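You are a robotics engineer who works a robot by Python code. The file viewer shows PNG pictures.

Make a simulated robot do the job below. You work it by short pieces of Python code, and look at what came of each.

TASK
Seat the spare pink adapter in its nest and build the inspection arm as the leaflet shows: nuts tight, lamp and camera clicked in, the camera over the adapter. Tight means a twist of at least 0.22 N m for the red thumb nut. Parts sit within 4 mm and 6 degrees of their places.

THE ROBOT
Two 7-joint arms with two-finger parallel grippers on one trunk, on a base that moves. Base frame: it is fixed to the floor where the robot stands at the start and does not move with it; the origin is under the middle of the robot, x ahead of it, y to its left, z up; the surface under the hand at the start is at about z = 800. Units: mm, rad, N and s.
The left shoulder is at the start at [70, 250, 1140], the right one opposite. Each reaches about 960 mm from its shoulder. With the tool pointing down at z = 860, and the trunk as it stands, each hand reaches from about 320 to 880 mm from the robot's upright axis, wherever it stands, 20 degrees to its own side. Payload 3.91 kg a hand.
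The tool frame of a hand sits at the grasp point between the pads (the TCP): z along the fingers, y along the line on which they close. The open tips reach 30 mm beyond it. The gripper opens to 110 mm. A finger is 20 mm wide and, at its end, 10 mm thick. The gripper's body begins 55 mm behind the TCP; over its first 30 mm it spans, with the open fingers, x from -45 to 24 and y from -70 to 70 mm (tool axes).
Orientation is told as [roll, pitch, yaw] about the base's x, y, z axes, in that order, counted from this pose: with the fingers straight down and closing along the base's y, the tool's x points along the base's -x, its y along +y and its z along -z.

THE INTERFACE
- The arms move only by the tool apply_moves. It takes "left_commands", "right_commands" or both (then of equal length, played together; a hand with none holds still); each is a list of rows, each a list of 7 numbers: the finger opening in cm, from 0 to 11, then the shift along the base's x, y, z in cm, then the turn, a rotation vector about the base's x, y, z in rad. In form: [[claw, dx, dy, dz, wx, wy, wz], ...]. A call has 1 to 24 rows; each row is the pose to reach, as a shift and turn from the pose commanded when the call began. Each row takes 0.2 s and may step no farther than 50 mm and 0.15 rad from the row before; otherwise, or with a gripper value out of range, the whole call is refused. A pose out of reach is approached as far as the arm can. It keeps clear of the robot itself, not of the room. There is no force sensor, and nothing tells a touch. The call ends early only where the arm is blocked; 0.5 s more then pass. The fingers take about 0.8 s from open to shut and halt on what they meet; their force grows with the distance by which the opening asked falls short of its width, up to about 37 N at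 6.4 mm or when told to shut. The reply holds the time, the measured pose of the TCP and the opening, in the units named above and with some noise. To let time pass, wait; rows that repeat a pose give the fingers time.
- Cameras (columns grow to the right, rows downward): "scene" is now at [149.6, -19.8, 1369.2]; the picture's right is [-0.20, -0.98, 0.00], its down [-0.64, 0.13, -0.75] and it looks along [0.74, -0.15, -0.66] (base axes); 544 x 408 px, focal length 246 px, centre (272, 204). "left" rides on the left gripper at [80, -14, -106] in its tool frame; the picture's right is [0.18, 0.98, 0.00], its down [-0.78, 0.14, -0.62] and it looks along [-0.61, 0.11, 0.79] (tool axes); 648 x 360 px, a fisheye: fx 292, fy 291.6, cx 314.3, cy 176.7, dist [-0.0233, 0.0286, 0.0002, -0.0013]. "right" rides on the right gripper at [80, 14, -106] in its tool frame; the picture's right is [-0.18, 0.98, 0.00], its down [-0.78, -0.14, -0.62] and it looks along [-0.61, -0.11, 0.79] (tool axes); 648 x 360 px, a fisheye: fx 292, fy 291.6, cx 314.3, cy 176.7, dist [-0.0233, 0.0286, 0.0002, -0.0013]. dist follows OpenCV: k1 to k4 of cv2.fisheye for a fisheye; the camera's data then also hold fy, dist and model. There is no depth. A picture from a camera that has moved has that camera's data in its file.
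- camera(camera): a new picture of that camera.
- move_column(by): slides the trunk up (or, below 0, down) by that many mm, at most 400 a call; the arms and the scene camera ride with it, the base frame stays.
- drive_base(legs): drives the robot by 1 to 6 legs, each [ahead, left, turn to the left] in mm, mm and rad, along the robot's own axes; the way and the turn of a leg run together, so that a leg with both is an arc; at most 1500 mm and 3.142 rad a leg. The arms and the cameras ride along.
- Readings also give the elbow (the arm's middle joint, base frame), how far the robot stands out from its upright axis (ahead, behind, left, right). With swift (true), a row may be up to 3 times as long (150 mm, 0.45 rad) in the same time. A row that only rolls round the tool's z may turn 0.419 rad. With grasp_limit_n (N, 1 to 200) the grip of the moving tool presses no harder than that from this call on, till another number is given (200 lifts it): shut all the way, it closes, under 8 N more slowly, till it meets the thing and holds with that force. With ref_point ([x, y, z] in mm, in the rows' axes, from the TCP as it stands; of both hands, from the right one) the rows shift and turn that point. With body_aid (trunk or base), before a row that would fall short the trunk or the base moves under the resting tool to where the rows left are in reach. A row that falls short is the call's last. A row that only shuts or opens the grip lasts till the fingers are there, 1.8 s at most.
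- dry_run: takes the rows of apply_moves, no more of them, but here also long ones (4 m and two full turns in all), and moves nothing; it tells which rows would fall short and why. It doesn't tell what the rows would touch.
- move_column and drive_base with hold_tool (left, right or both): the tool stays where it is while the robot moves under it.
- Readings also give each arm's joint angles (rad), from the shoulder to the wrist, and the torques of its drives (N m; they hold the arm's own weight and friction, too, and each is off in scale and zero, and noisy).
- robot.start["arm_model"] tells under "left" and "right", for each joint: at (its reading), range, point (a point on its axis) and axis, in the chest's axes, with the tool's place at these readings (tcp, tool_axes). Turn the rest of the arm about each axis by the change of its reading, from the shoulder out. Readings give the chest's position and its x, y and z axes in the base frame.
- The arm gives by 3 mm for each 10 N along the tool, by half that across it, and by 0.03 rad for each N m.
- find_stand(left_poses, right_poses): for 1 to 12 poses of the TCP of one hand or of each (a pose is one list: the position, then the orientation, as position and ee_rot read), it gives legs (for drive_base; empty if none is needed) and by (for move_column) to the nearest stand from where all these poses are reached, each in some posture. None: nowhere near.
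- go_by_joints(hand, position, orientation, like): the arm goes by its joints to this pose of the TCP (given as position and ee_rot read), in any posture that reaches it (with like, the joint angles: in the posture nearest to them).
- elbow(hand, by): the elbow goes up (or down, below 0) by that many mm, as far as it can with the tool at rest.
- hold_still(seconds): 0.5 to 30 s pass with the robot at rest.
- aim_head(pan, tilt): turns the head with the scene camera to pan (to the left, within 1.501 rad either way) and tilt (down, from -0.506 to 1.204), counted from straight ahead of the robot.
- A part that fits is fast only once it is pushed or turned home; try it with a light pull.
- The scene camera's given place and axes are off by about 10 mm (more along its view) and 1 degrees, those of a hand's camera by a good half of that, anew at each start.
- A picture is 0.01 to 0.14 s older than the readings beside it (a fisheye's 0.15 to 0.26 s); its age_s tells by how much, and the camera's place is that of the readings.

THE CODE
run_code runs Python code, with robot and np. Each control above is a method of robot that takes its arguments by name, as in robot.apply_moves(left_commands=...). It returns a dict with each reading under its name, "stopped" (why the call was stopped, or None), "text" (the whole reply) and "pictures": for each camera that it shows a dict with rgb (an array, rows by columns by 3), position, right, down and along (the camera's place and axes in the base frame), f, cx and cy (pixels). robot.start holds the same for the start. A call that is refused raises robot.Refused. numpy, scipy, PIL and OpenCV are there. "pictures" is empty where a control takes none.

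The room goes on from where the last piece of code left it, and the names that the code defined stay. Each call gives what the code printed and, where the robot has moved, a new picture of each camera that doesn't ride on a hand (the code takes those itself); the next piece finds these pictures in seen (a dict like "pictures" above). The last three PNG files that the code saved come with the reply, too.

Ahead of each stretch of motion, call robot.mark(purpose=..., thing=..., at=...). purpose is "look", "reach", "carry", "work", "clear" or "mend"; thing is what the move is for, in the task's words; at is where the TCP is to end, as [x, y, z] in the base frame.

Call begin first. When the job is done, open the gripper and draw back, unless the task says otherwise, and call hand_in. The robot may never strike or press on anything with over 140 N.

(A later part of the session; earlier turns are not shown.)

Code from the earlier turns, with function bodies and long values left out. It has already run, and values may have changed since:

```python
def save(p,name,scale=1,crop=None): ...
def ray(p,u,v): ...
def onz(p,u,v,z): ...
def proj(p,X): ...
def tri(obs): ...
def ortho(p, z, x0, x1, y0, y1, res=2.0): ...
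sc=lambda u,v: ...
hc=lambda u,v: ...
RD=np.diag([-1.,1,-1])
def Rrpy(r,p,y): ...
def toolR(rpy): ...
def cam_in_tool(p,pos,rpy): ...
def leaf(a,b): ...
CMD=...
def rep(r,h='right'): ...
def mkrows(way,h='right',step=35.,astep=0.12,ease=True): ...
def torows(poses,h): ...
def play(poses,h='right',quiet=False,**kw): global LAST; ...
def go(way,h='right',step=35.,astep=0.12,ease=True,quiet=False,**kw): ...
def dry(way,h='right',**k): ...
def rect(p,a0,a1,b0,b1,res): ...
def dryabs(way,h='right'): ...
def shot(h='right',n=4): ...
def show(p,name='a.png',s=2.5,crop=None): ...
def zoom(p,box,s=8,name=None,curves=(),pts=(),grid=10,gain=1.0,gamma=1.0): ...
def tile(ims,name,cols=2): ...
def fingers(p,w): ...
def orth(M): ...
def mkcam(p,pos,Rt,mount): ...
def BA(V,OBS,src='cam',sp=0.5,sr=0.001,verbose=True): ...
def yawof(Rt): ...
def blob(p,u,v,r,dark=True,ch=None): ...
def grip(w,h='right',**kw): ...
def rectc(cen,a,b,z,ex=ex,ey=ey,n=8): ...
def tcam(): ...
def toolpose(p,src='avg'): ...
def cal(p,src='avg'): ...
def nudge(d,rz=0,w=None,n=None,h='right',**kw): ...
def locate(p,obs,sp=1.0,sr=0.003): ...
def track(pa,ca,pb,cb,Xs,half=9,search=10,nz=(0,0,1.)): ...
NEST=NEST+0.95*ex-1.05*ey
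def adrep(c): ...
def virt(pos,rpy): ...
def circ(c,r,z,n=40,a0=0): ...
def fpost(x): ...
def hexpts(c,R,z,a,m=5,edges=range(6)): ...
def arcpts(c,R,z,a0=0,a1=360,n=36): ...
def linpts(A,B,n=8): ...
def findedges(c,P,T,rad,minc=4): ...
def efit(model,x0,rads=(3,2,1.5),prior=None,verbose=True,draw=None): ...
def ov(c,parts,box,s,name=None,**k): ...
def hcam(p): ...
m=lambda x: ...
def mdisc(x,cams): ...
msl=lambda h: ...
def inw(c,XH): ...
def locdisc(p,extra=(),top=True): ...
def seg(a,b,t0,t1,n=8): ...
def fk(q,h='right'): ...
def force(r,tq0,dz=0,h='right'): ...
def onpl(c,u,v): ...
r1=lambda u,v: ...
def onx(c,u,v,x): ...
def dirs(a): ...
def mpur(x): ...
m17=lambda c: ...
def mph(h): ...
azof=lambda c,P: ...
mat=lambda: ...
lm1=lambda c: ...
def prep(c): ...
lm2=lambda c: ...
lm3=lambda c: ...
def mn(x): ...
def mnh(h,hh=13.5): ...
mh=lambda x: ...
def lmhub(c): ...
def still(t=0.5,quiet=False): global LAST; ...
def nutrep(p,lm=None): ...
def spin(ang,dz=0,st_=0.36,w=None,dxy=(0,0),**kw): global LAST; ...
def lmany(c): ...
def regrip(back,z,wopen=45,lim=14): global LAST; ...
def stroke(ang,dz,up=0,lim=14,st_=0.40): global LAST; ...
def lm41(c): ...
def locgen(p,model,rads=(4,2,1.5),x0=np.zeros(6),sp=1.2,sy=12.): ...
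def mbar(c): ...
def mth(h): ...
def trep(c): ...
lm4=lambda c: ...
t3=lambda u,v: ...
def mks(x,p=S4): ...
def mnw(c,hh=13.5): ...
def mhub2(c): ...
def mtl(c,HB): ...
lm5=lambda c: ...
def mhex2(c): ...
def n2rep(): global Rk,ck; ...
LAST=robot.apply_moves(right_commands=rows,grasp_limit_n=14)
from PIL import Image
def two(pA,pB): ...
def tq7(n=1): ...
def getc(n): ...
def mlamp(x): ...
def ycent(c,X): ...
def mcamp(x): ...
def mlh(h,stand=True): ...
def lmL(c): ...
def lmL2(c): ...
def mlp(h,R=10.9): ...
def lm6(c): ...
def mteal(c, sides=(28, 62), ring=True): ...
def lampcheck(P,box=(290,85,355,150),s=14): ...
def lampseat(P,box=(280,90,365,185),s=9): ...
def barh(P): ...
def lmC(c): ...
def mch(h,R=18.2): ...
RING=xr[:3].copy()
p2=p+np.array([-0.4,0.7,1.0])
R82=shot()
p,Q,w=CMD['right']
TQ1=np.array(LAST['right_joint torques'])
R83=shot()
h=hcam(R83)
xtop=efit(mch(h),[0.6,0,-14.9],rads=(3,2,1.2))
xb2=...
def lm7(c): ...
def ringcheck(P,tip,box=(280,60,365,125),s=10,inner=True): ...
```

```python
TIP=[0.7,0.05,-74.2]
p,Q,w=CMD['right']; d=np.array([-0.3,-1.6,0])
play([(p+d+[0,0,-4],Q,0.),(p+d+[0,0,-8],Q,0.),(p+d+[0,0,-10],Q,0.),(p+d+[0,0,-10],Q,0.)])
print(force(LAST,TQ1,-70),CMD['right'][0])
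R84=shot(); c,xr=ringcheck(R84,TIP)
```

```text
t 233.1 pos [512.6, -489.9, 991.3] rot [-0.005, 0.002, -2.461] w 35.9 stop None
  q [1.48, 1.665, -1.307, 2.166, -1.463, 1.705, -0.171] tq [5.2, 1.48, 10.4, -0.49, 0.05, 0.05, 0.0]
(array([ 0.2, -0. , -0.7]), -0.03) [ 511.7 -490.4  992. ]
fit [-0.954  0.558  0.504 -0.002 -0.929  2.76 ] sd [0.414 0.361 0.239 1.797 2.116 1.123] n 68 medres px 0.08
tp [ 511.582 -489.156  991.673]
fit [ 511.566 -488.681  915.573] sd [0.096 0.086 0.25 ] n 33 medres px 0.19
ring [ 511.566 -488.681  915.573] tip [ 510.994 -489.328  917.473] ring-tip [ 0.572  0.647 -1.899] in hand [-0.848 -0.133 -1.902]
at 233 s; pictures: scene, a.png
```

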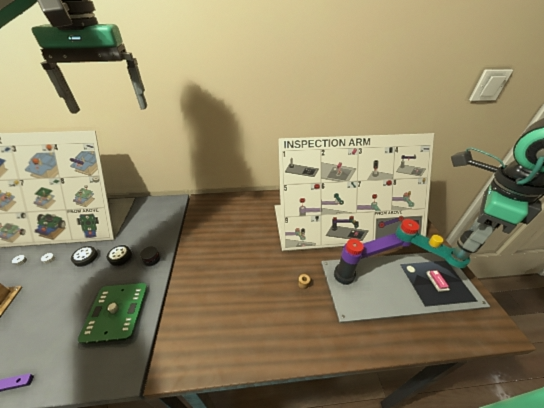

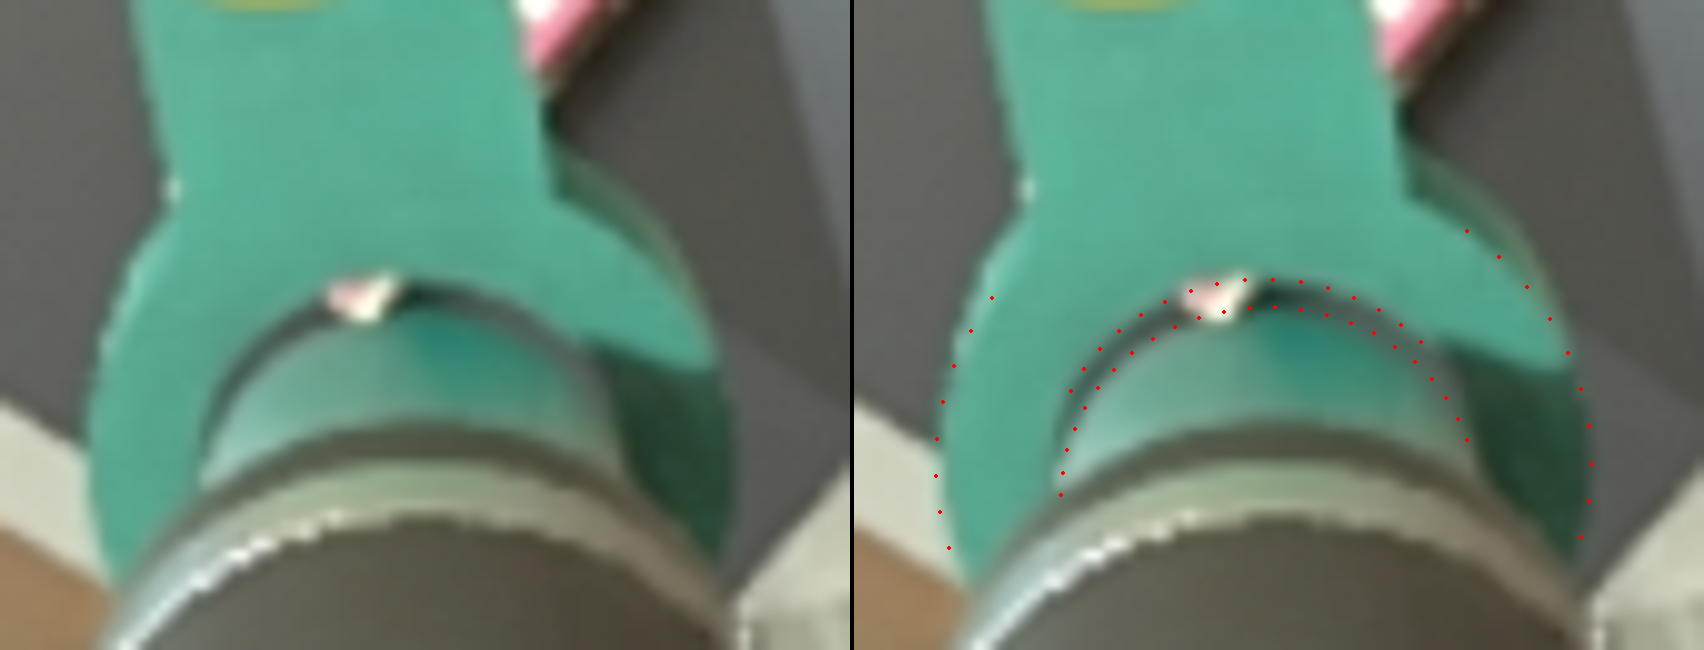

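```python
p,Q,w=CMD['right']; d=np.array([0.35,0.2,0])
play([(p+d+[0,0,-1.5],Q,0.),(p+d+[0,0,-3],Q,0.),(p+d+[0,0,-5],Q,0.),(p+d+[0,0,-5],Q,0.)])
print(force(LAST,TQ1,-70),CMD['right'][0])
R85=shot(); c,xr=ringcheck(R85,TIP,inner=False)
```

```text
t 234.0 pos [512.4, -488.2, 986.2] rot [-0.005, 0.002, -2.461] w 35.9 stop None
  q [1.471, 1.667, -1.312, 2.169, -1.471, 1.693, -0.169] tq [5.42, 1.42, 10.01, 0.02, 0.03, 0.05, -0.04]
(array([ 0.2, -0. , -0.1]), -0.07) [ 512.05 -490.2   987.  ]
fit [-1.268 -0.637  1.074 -1.025 -0.891  3.415] sd [0.406 0.405 0.238 2.068 2.123 1.18 ] n 68 medres px 0.08
tp [ 511.327 -488.374  987.448]
fit [ 511.701 -488.43   915.544] sd [0.17  0.185 0.287] n 18 medres px 0.26
ring [ 511.701 -488.43   915.544] tip [ 510.811 -488.669  913.247] ring-tip [0.891 0.239 2.297] in hand [-0.845  0.373  2.296]
at 234 s; pictures: scene, a.png
```

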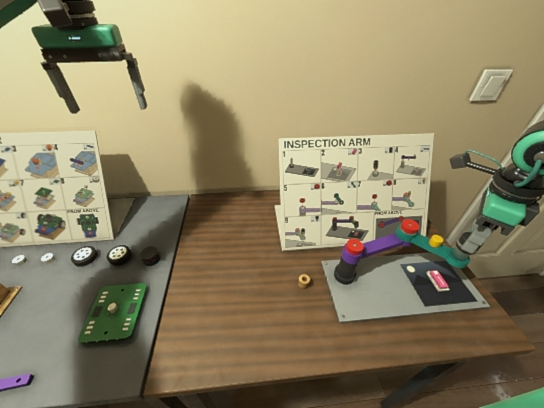

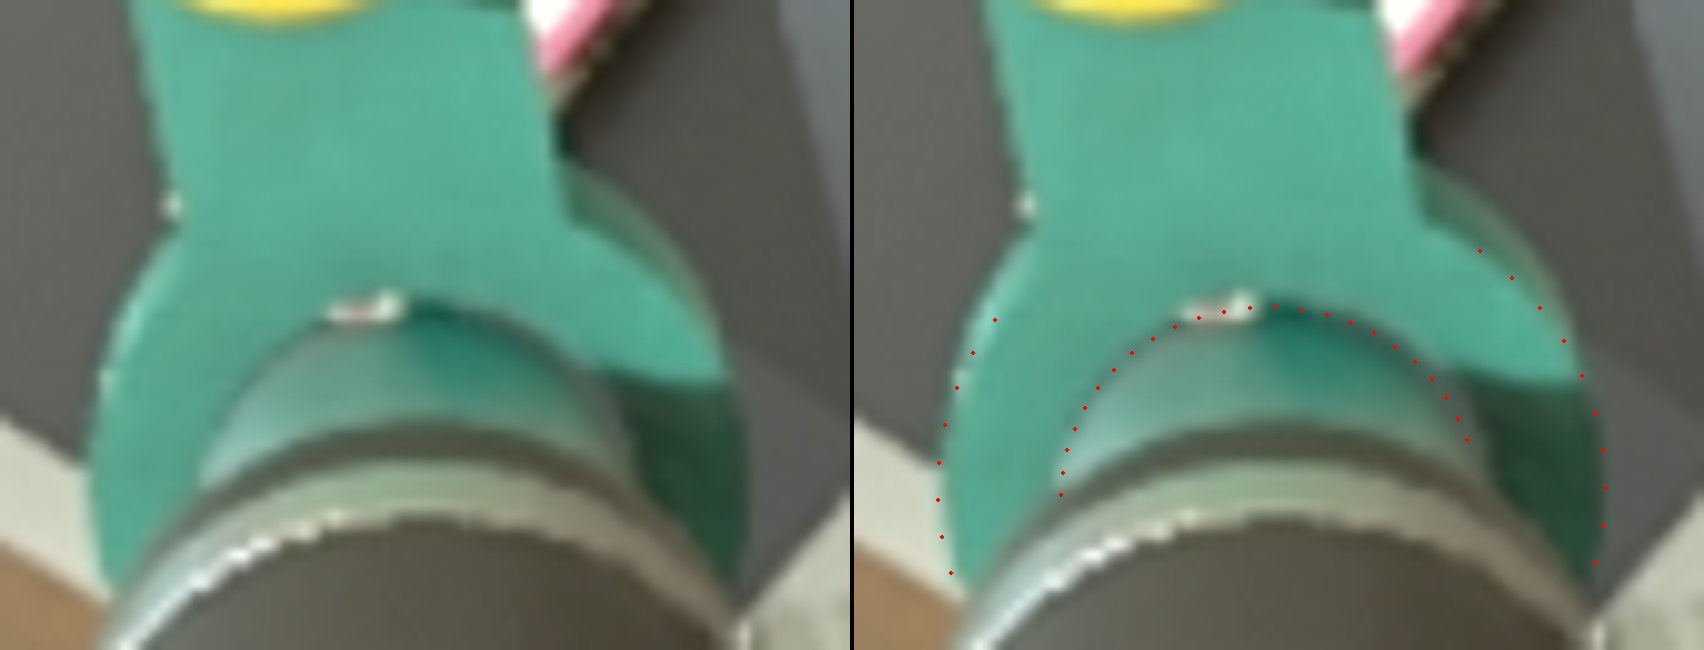

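```python
p,Q,w=CMD['right']; d=np.array([0.2,0.0,0])
play([(p+d+[0,0,-2],Q,0.),(p+d+[0,0,-5],Q,0.)])
F,_=force(LAST,TQ1,-70); print(F,CMD['right'][0])
if F[2]<4:
    robot.mark(purpose="work",thing="camera",at=[512,-488.8,960])
    p,Q,w=CMD['right']
    play([(p+[0,0,-4],Q,0.),(p+[0,0,-9],Q,0.),(p+[0,0,-14],Q,0.),(p+[0,0,-18.5],Q,0.),(p+[0,0,-18.5],Q,0.)])
    F,_=force(LAST,TQ1,-50); print(F,CMD['right'][0])
def camseat(P,box=(270,60,375,195),s=7):
    c,parts=locgen(P,lm7,rads=(3,2,1.2)); print('tp',c['tp'])
    h=hcam(P); xa=efit(mch(h),[0.2,0,-14.5],rads=(3,2,1.2),prior=lambda x:[(x[0]-0.2)/0.05],verbose=False)
    xl=efit(lambda x:[(h,arcpts(x[:2],10.9,x[2],n=30))],RD.T@c['tR'].T@(np.array([550.3,-458.7,934])-c['tp']),rads=(4,2,1.2),verbose=False)
    xo=efit(lambda x:[(h,arcpts([x[0],x[1]],22.05,x[2],112,140,8)),(h,arcpts([x[0],x[1]],22.05,x[2],222,250,8))],[0.2,0,915.7-c['tp'][2]],rads=(2.5,1.5,1.2),prior=lambda x:[(x[0]-0.2)/0.05],verbose=False)
    print('top in hand',xa.round(2),'world',inw(c,xa).round(2),'lamp in hand',xl.round(2),'ring in hand',xo.round(2),'top-ring',round(xa[2]-xo[2],2))
    tile([zoom(c,box,s,grid=0,gamma=0.8),ov(c,parts,(200,0,480,260),3,grid=0,gamma=0.8)],'a.png'); return c
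R86=shot(); c=camseat(R86)
```

```text
t 234.7 pos [512.5, -489.3, 982.4] rot [-0.004, 0.005, -2.461] w 35.9 stop None
  q [1.464, 1.672, -1.319, 2.171, -1.477, 1.677, -0.175] tq [4.59, 2.28, 9.62, -0.46, -0.09, 0.33, -0.02]
[0.9 1.  1.1] [ 512.25 -490.2   982.  ]
t 235.8 pos [512.7, -489.4, 963.1] rot [-0.006, 0.001, -2.459] w 35.9 stop None
  q [1.429, 1.674, -1.346, 2.175, -1.508, 1.628, -0.175] tq [5.82, 2.48, 10.37, 0.55, -0.07, 0.02, 0.02]
[ 0.1  0.3 -1.2] [ 512.25 -490.2   963.5 ]
fit [-0.489 -0.125  1.149 -0.525 -1.427  2.216] sd [0.397 0.317 0.206 1.83  2.385 1.145] n 67 medres px 0.08
tp [ 511.769 -489.135  964.169]
top in hand [  0.16   0.11 -14.52] world [ 511.71 -489.27  949.65] lamp in hand [-49.68  -0.03 -31.01] ring in hand [  0.21  -0.49 -48.96] top-ring 34.44
at 236 s; pictures: scene, a.png
```

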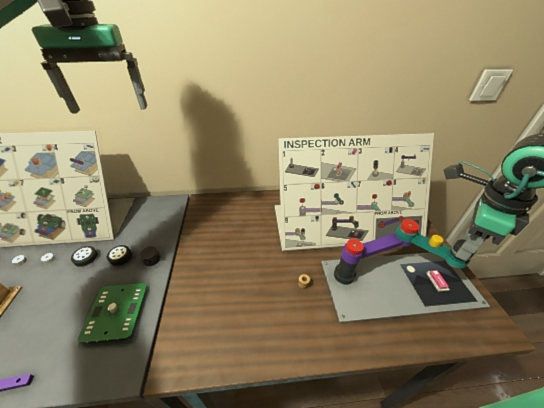

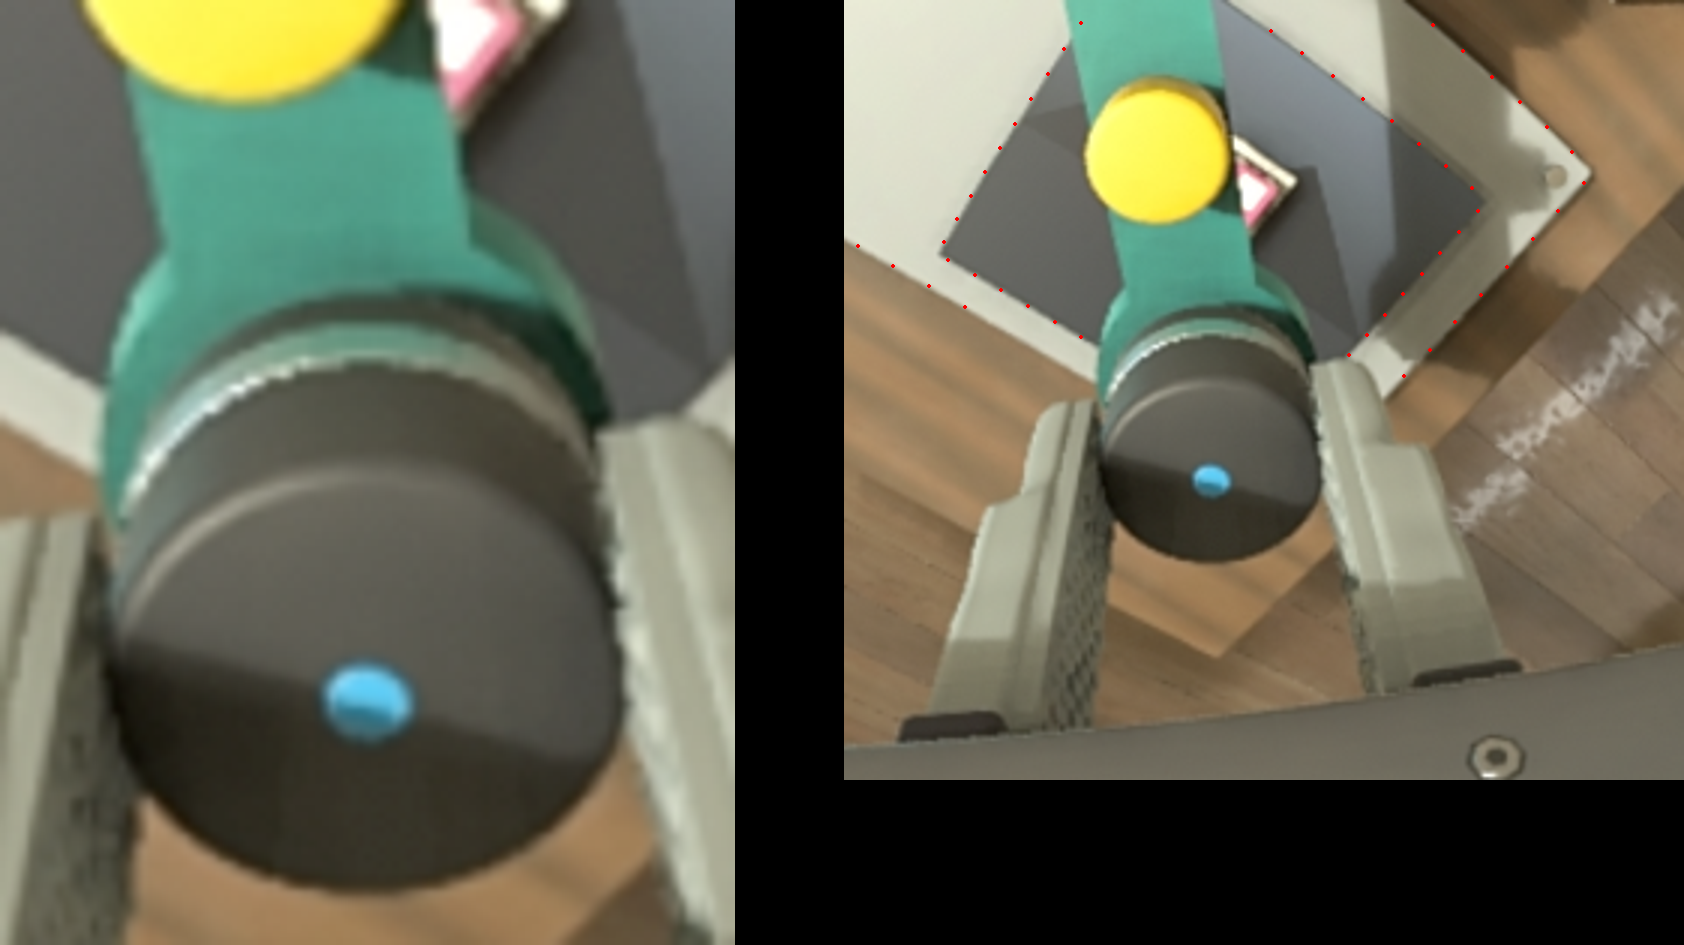

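```python
p,Q,w=CMD['right']
for zs in ([961.5,959.5],[958,956.5],[954.5,952.5],[950,947.5,947.5]):
    play([(np.array([p[0],p[1],z]),Q,0.) for z in zs],quiet=True,grasp_limit_n=36)
    F,_=force(LAST,TQ1,-40); print(zs[-1],F,LAST['right_position'],LAST['right_ee_rot'])
    if F[2]>26: break
R87=shot(); c=camseat(R87)
```

```text
959.5 [-0.6 -0.7  2.5] [513.0, -488.3, 960.0] [-0.006, 0.0, -2.459]
956.5 [-0.8 -1.3 10.8] [512.9, -488.3, 959.9] [-0.004, 0.0, -2.459]
952.5 [-0.8 -2.1 18. ] [512.9, -488.4, 959.7] [-0.004, 0.0, -2.459]
947.5 [-0.4 -5.3 27.5] [512.4, -488.3, 959.0] [-0.004, 0.001, -2.459]
fit [-1.134 -0.611  0.626 -0.798 -2.019  1.777] sd [0.501 0.326 0.201 1.934 3.105 1.162] n 67 medres px 0.08
tp [ 511.453 -488.73   958.944]
top in hand [  0.16   0.11 -14.49] world [ 511.43 -488.87  944.45] lamp in hand [-49.41   0.48 -25.9 ] ring in hand [  0.21   0.06 -43.57] top-ring 29.08
at 238 s; pictures: scene, a.png
```

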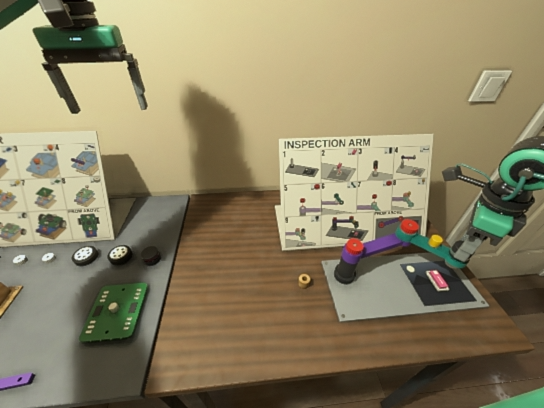

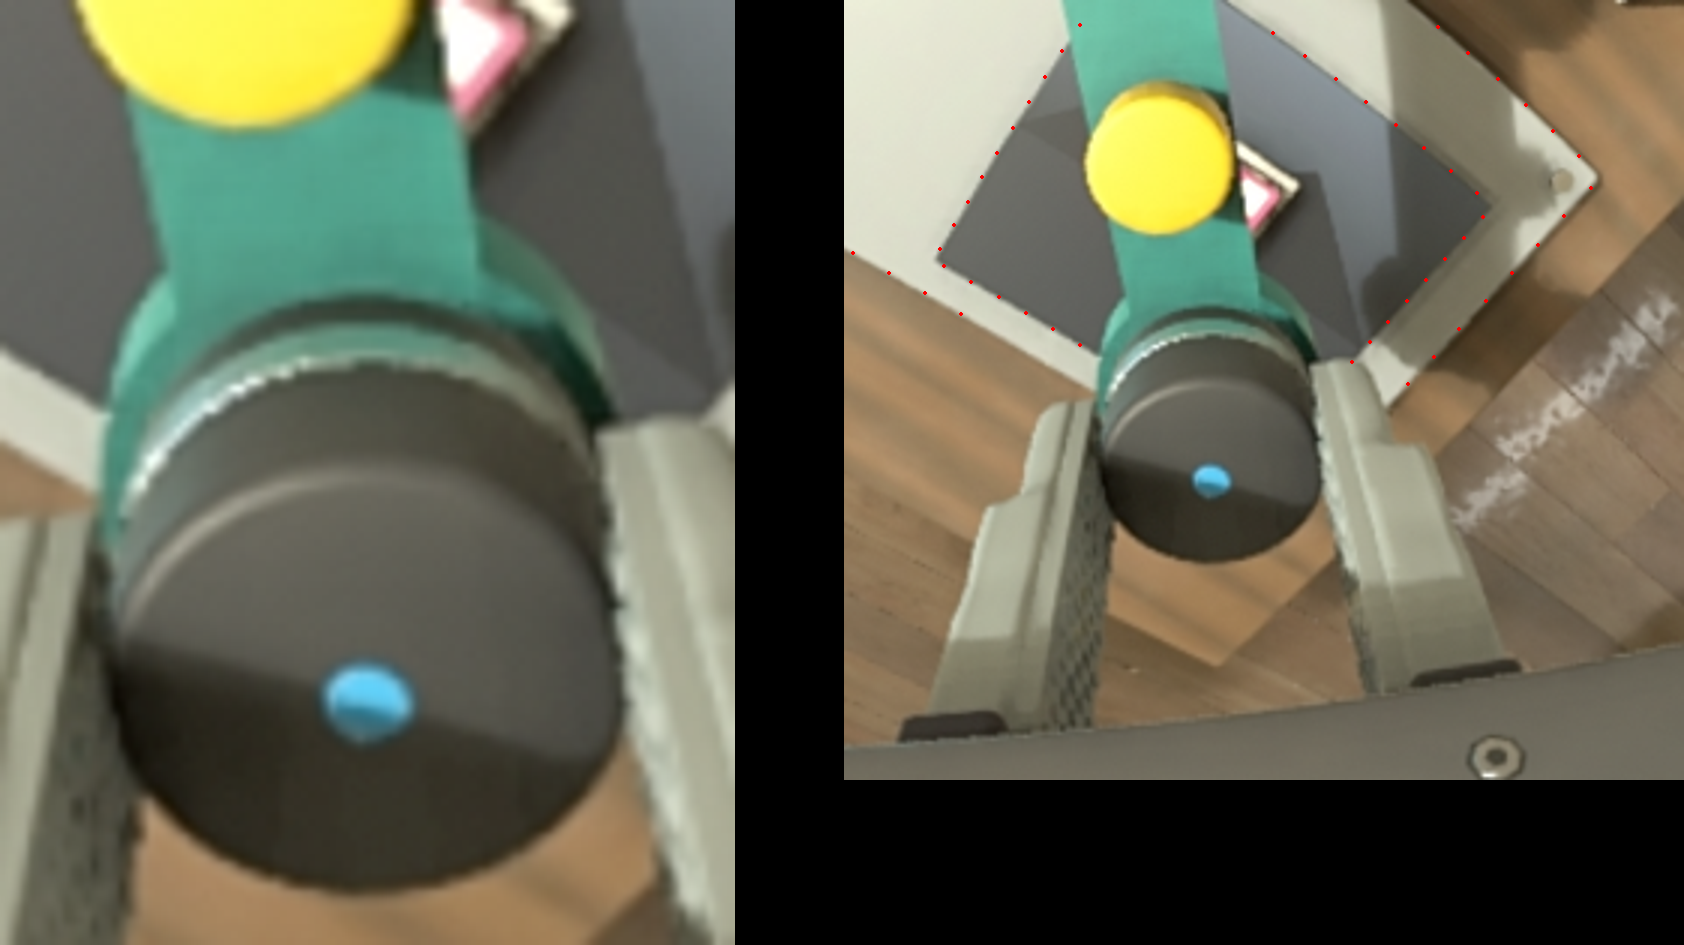

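```python
p,Q,w=CMD['right']
play([(np.array([p[0],p[1],z]),Q,0.) for z in (951,955,958.5,960.5)],quiet=True)
F,_=force(LAST,TQ1,-40); print(960.5,F,LAST['right_position'],LAST['right_joint torques'])
for z in (961.4,962.2,963.0,963.8,964.6):
    if F[2]<-3.2 or LAST['right_position'][2]>961.0: break
    play([(np.array([p[0],p[1],z]),Q,0.)],quiet=True)
    F,_=force(LAST,TQ1,-40); print(z,F,LAST['right_position'],LAST['right_joint torques'])
R88=shot(); c=camseat(R88)
```

```text
960.5 [ 0.1 -0.7 -1.3] [512.6, -488.3, 959.4] [5.52, 2.63, 10.52, 0.48, 0.16, -0.1, -0.03]
961.4 [ 0.  -0.3 -3.8] [512.6, -488.3, 959.5] [6.28, 2.53, 11.41, 0.56, 0.05, -0.06, 0.02]
fit [-0.742 -0.828 -0.37  -0.975 -2.021  1.403] sd [0.484 0.339 0.2   2.    3.008 1.191] n 67 medres px 0.09
tp [ 511.634 -488.674  959.32 ]
top in hand [  0.17   0.12 -14.47] world [ 511.58 -488.84  944.85] lamp in hand [-49.43   0.45 -25.84] ring in hand [  0.21   0.13 -42.5 ] top-ring 28.03
at 240 s; pictures: scene, a.png
```

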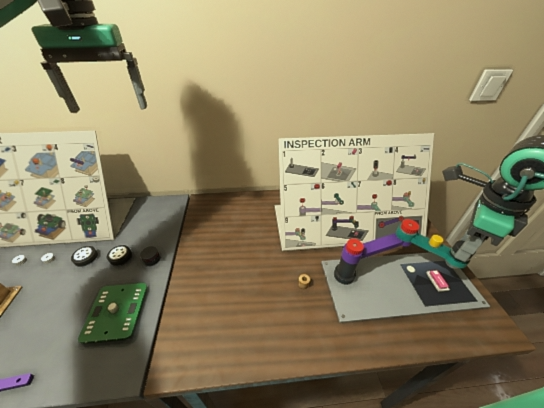

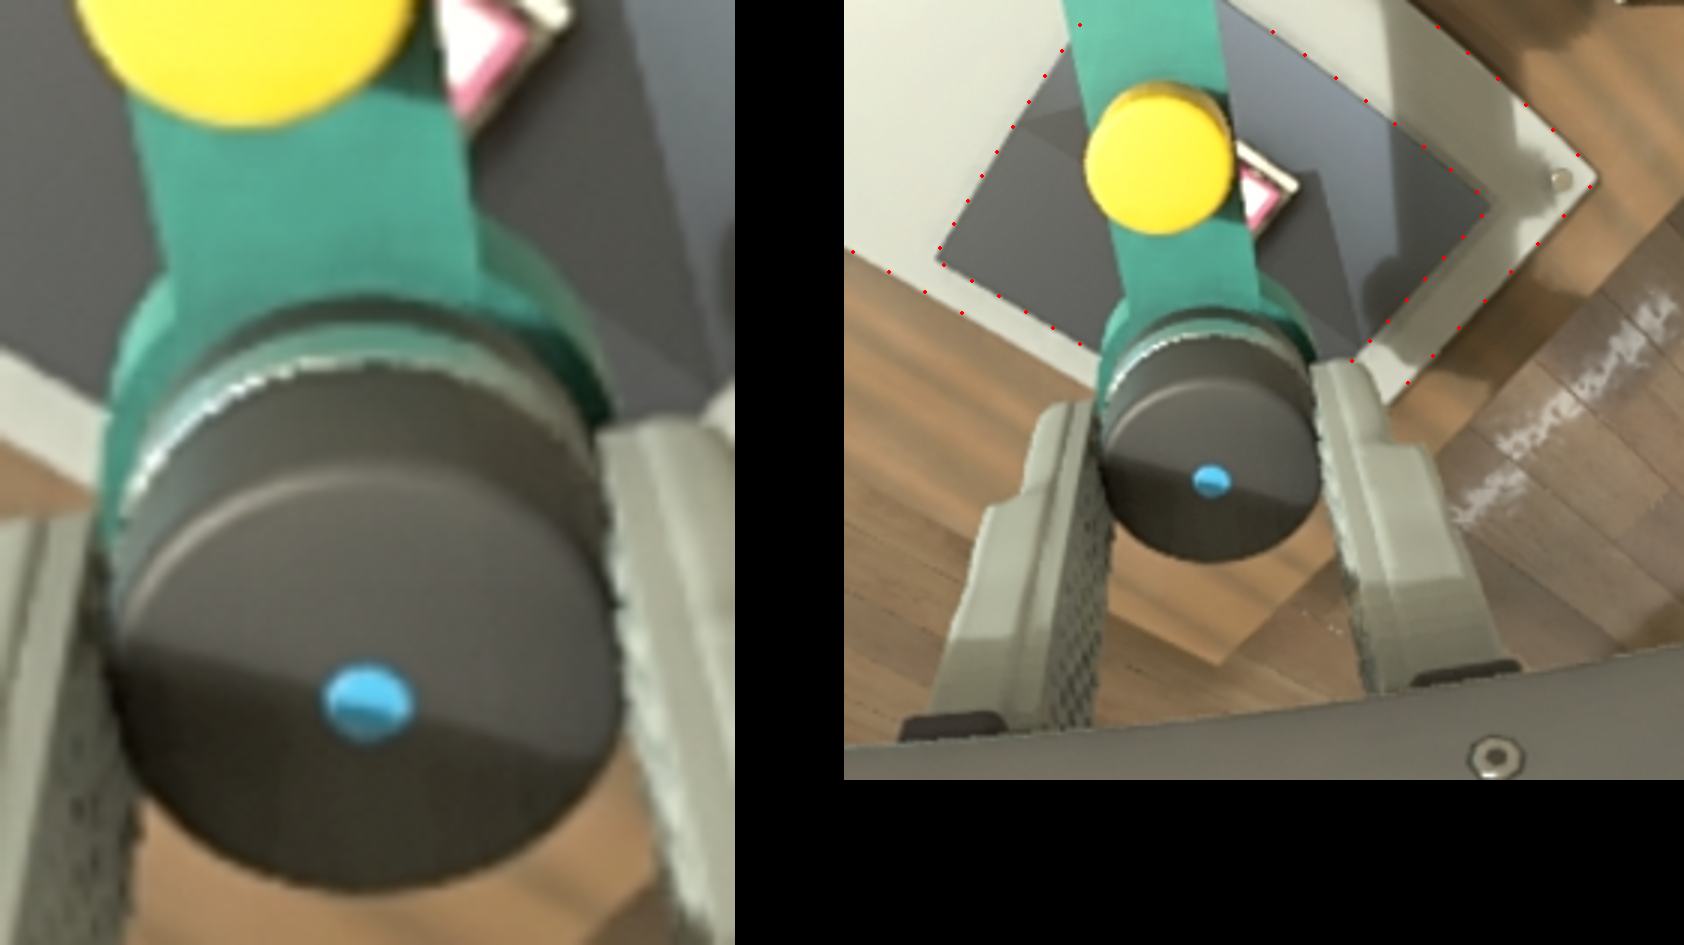

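```python
Fs=[]
for i in range(6):
    r=robot.camera(camera='scene')
    if 'right_joint torques' in r: Fs.append(force(r,TQ1,-40)[0])
    else: print(list(r.keys())); break
print(np.array(Fs), np.mean(Fs,0) if Fs else None)
print(r['text'][:600])
```

```text
['stopped', 'text', 'taken', 'pictures']
[] None
taken
at 240 s; pictures: none, as the robot has not moved
```

```python
for i in range(2):
    still(quiet=True); print(force(LAST,TQ1,-40),LAST['right_position'],LAST['right_joint torques'])
```

```text
(array([ 0.1, -0.1, -2.7]), -0.04) [513.7, -487.4, 959.6] [6.27, 2.19, 10.83, 0.3, 0.04, -0.01, -0.01]
(array([ 0.1, -0.1, -2.9]), -0.07) [513.7, -487.4, 959.6] [6.31, 2.07, 10.94, 0.14, 0.03, -0.01, -0.04]
at 241 s; pictures: scene
```

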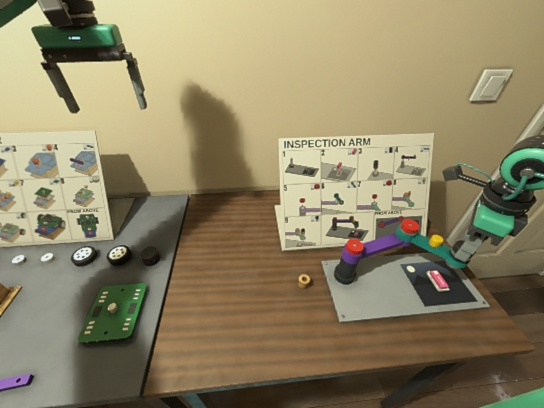

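```python
p,Q,w=CMD['right']
play([(np.array([p[0],p[1],962.2]),Q,0.)]*2,quiet=True)
print(force(LAST,TQ1,-40),LAST['right_position'],LAST['right_joint torques'])
R89=shot(); c=camseat(R89)
```

```text
(array([-0.4,  0.4, -6.9]), 0.0) [513.8, -487.4, 959.7] [7.1, 2.49, 12.7, 0.05, -0.12, -0.07, 0.03]
fit [-1.209 -1.141 -0.324 -1.725 -1.416  1.704] sd [0.398 0.423 0.205 2.517 2.441 1.405] n 67 medres px 0.09
tp [ 511.766 -488.515  959.527]
top in hand [  0.15   0.11 -14.45] world [ 511.71 -488.68  945.08] lamp in hand [-49.46   0.46 -25.81] ring in hand [  0.21   0.13 -42.58] top-ring 28.13
at 241 s; pictures: scene, a.png
```

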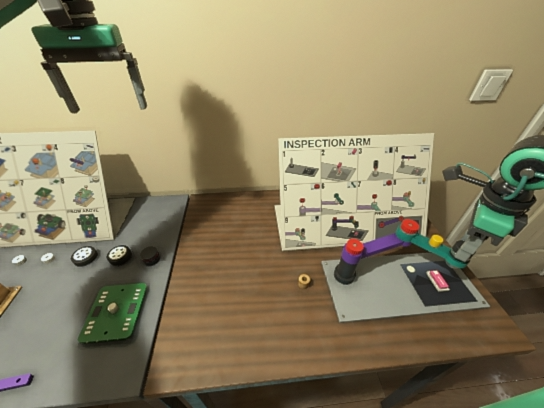

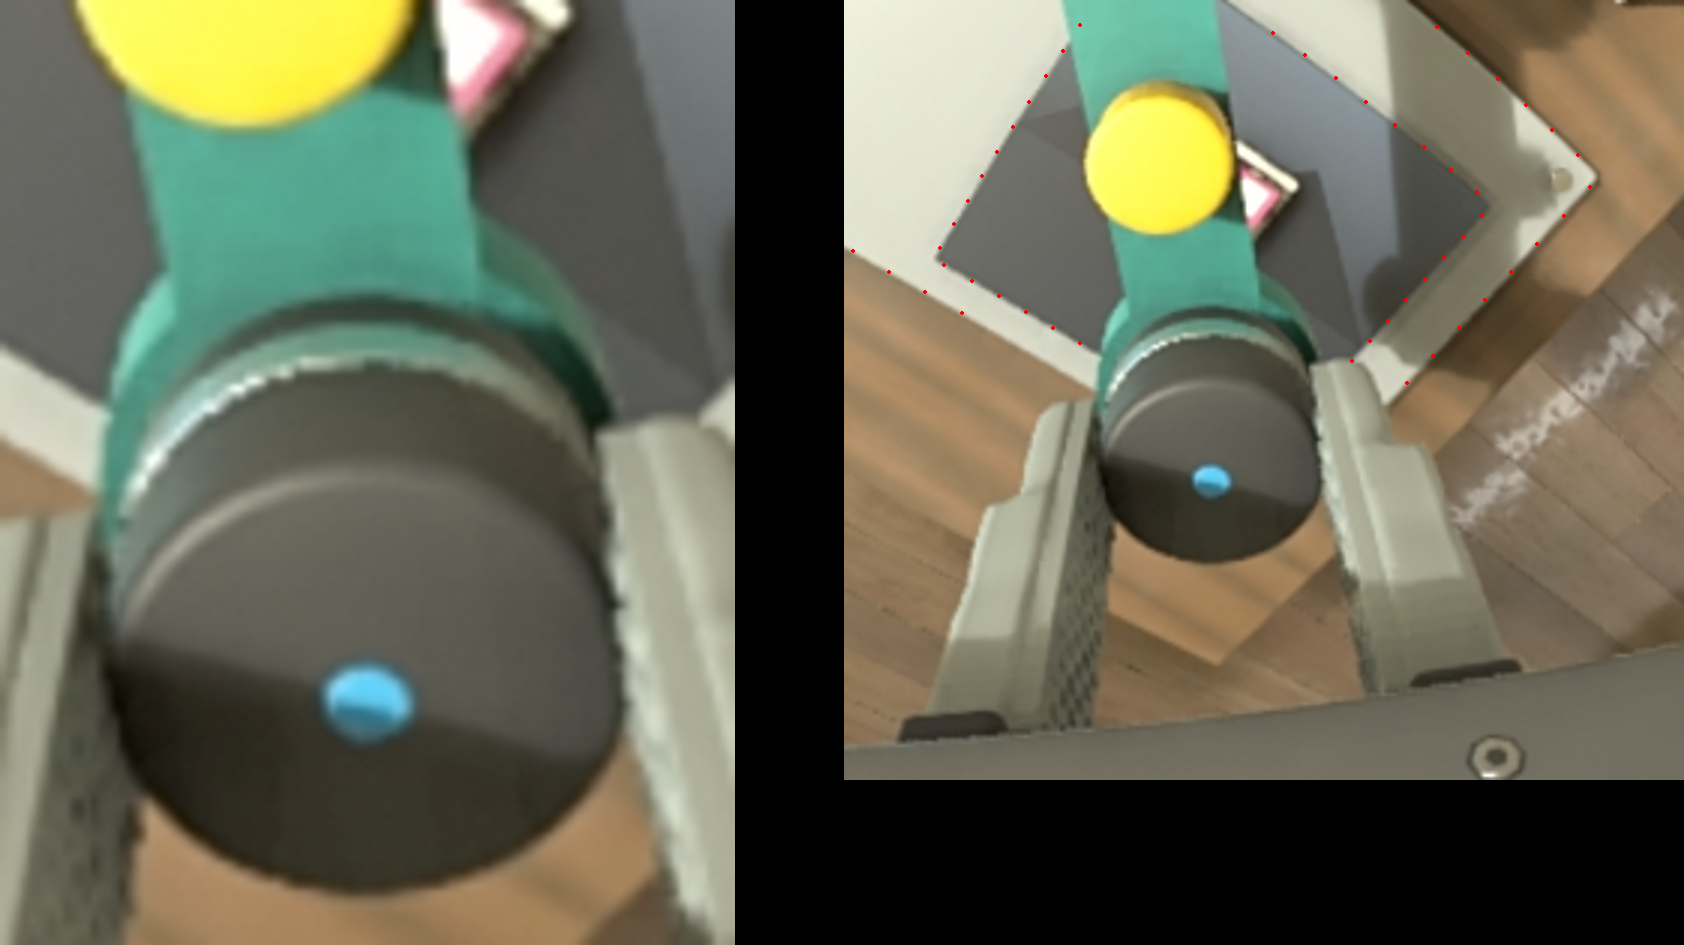

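```python
robot.mark(purpose="clear",thing="camera",at=[525,-500,1110])
p,Q,w=CMD['right']; p2=np.array([p[0],p[1],960.0])
play([(p2,Q,0.),(p2,Q,54.)])
go([(p2+[0,0,35],None,60),([525,-500,1110],None,110)],step=35,grasp_limit_n=200)
still(quiet=True); rep(LAST)
R90=shot(); SF=shot('scene',6)
Image.fromarray(R90['rgb']).resize((1296,720),Image.LANCZOS).save('b.png')
zoom(SF,(270,125,500,335),6,'a.png',grid=0)
```

```text
t 241.9 pos [513.6, -490.5, 959.1] rot [-0.006, 0.0, -2.459] w 53.9 stop None
  q [1.415, 1.67, -1.34, 2.171, -1.513, 1.623, -0.176] tq [5.83, 2.32, 9.99, 0.61, 0.2, 0.05, -0.01]
t 243.6 pos [524.5, -498.1, 1109.3] rot [-0.004, -0.001, -2.458] w 109.9 stop None
  q [1.573, 1.545, -1.07, 2.023, -1.335, 2.018, -0.148] tq [7.23, -0.2, 9.33, -1.24, 0.01, 0.14, 0.02]
t 244.1 pos [524.6, -498.0, 1109.1] rot [-0.002, -0.001, -2.458] w 109.9 stop None
  q [1.573, 1.545, -1.07, 2.023, -1.335, 2.018, -0.148] tq [6.62, 0.01, 9.63, -0.97, 0.08, 0.08, -0.09]
at 244 s; pictures: scene, b.png, a.png
```

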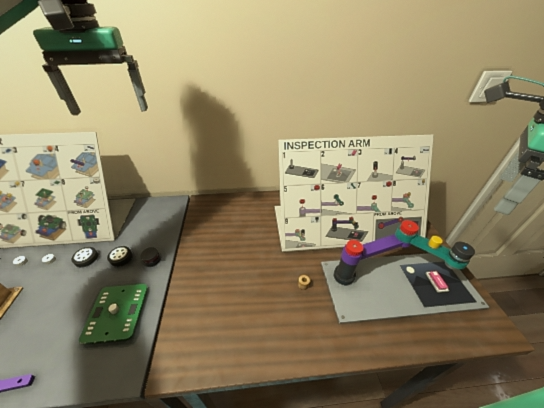

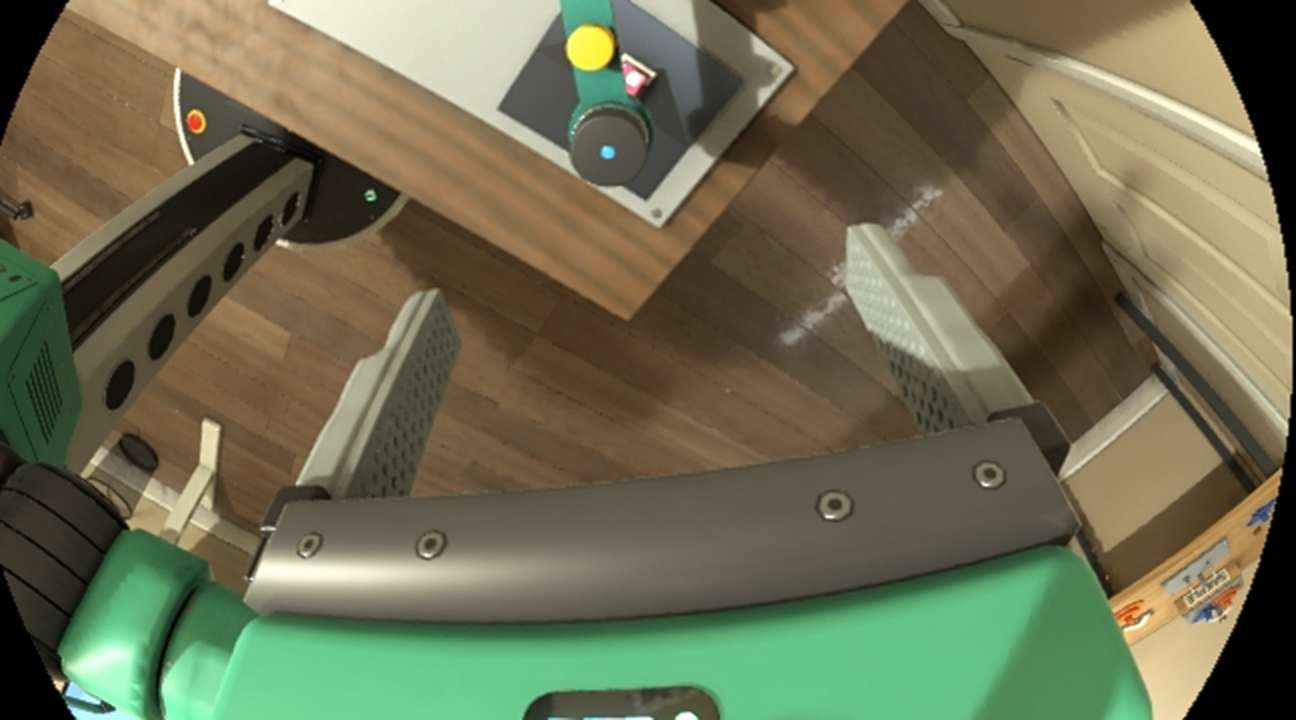

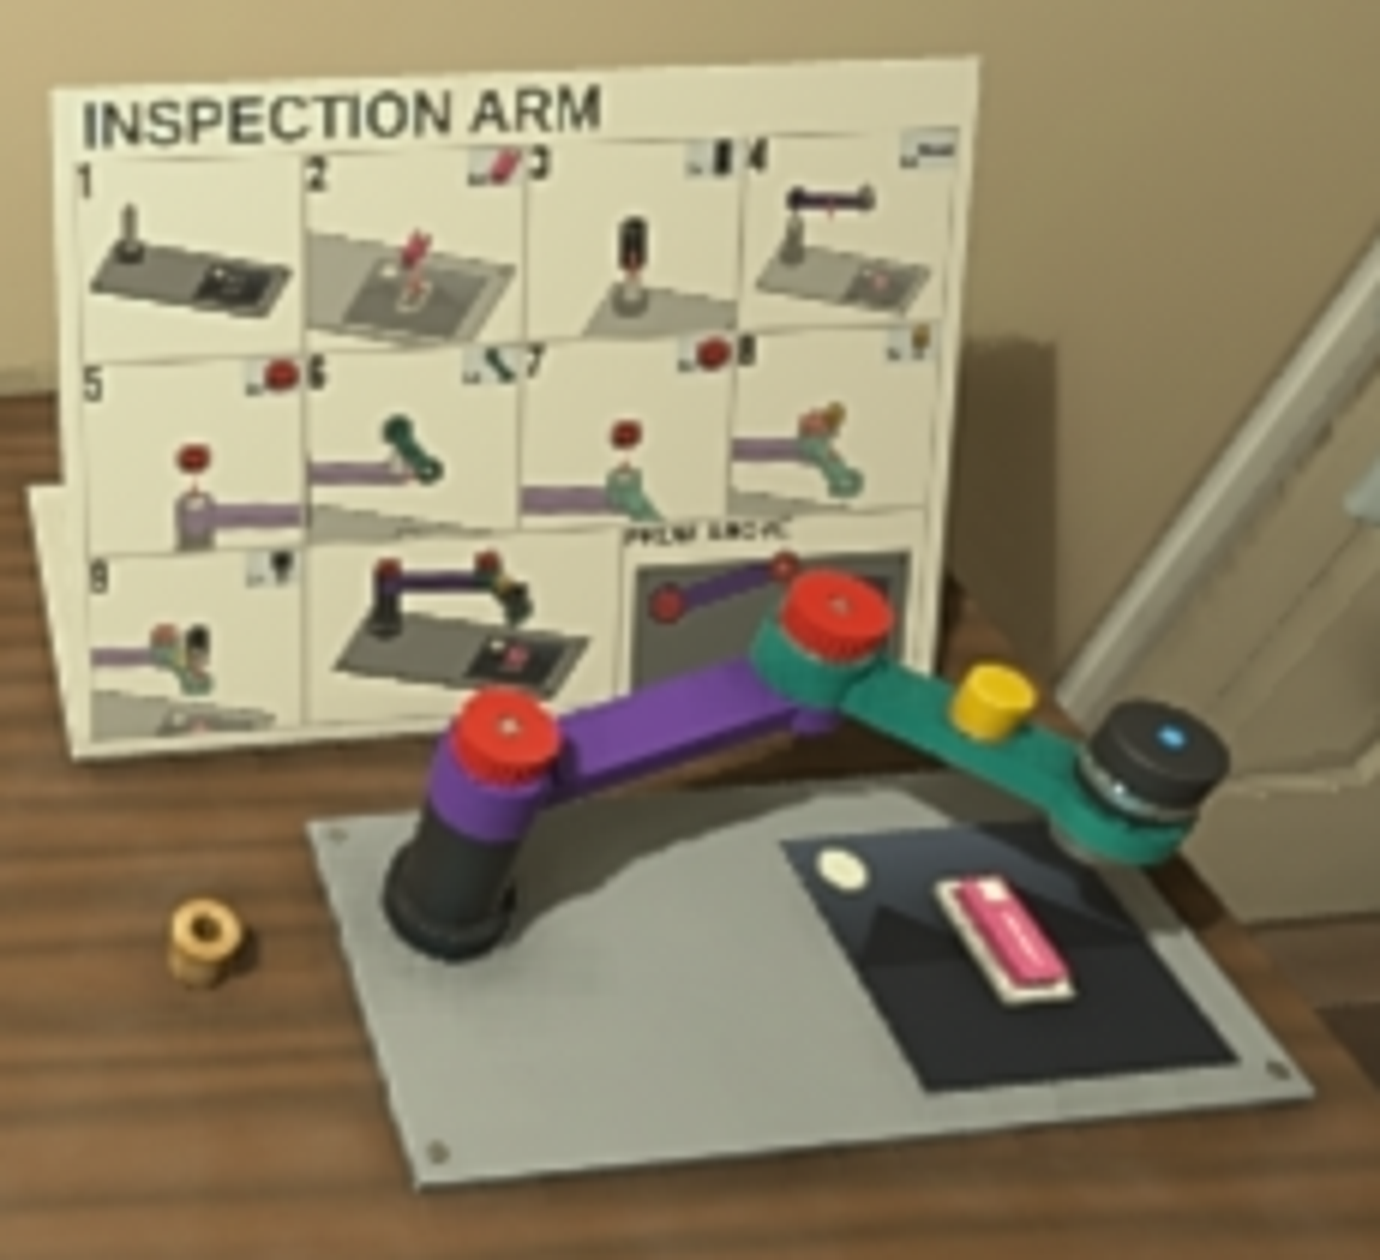

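```python
def lm8(c): return [seg('plNL','plNR',0.05,0.7,16),seg('plNL','plNR',0.88,0.98,4),seg('mNL','mFL',0.04,0.75,10),seg('mNL','mNR',0.03,0.45,6),seg('mFL','mFR',0.35,0.95,8),seg('mFR','mNR',0.04,0.95,10),seg('plFR','plNR',0.03,0.95,12),seg('plFL','plFR',0.82,0.97,6)]
c,parts=locgen(R90,lm8,rads=(3,2,1.2)); print(c['tp'])
az=azof(c,RING)
xk=efit(lambda x:[(c,arcpts(x[:2],18.2,x[2],az+100,az+260,20))],[511.6,-488.8,945],rads=(2.5,1.5,1.2),prior=lambda x:[(x[2]-945)/0.3])
xl_=efit(lambda x:[(c,arcpts(x[:2],10.9,x[2],n=24))],[550.3,-458.7,934],rads=(2.5,1.5,1.2),prior=lambda x:[(x[2]-934)/0.5])
print('camera',xk,'off the nest centre',(xk[:2]-NEST[:2]).round(1),np.linalg.norm(xk[:2]-NEST[:2]).round(1),'lamp',xl_)
ov(c,parts+[arcpts(xk,18.2,xk[2]),arcpts(xl_,10.9,xl_[2])],(240,0,410,120),8,'a.png',grid=0)
```

```text
fit [-0.142 -0.686 -0.193 -0.922 -0.875  1.319] sd [0.597 0.636 0.403 1.977 1.916 1.108] n 78 medres px 0.07
[ 524.071 -499.339 1108.882]
fit [ 511.777 -487.923  944.966] sd [0.179 0.136 0.302] n 20 medres px 0.18
fit [ 550.711 -457.596  933.976] sd [0.127 0.093 0.482] n 25 medres px 0.07
camera [ 511.777 -487.923  944.966] off the nest centre [-1.6  1.6] 2.2 lamp [ 550.711 -457.596  933.976]
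at 244 s; pictures: a.png
```

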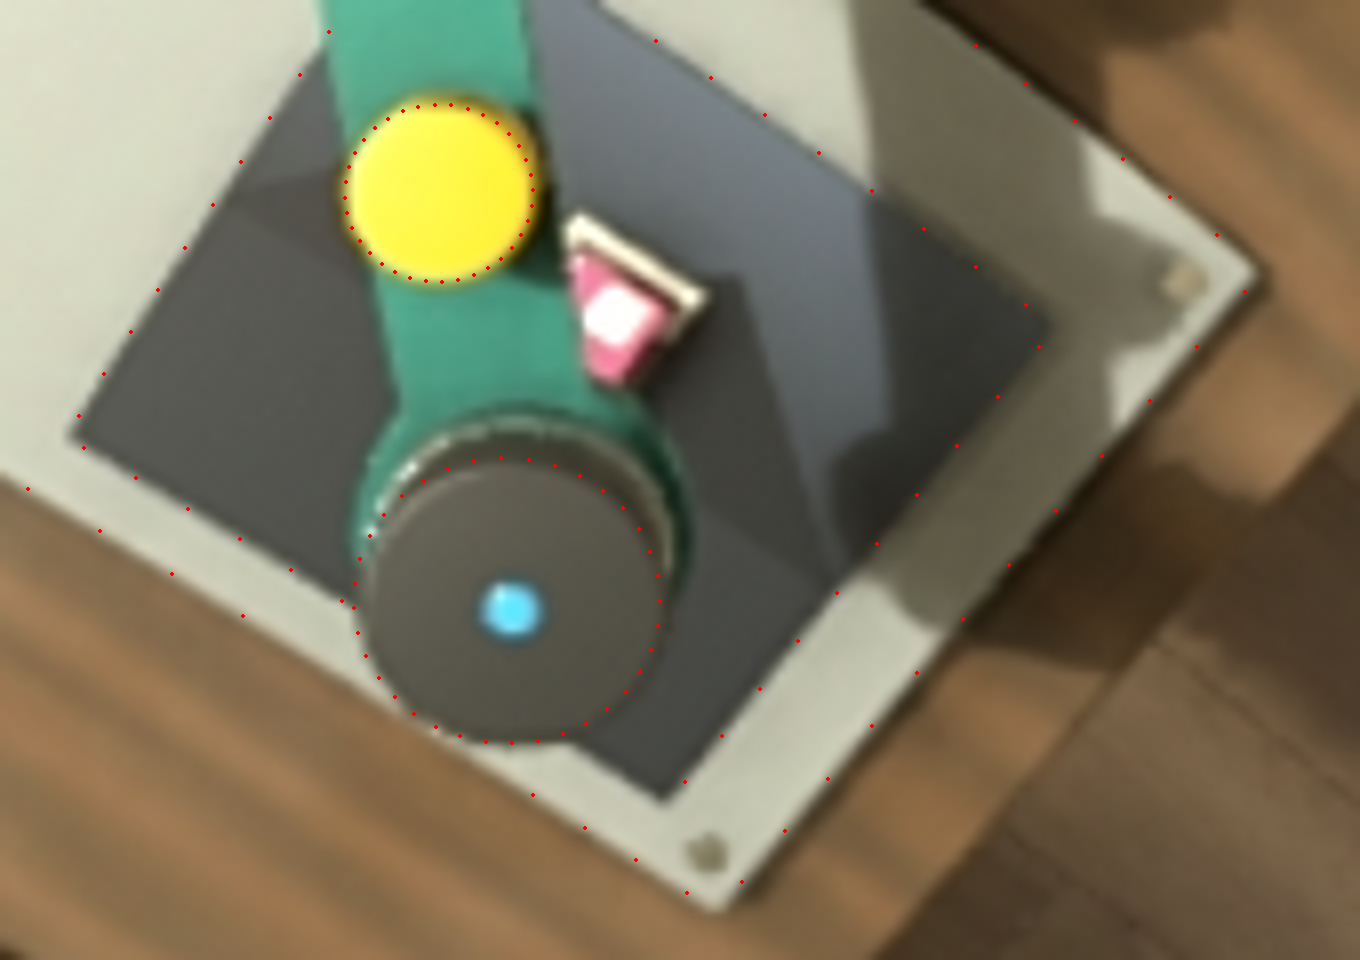

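Request:
hand_in()

```text
Handed in.
```

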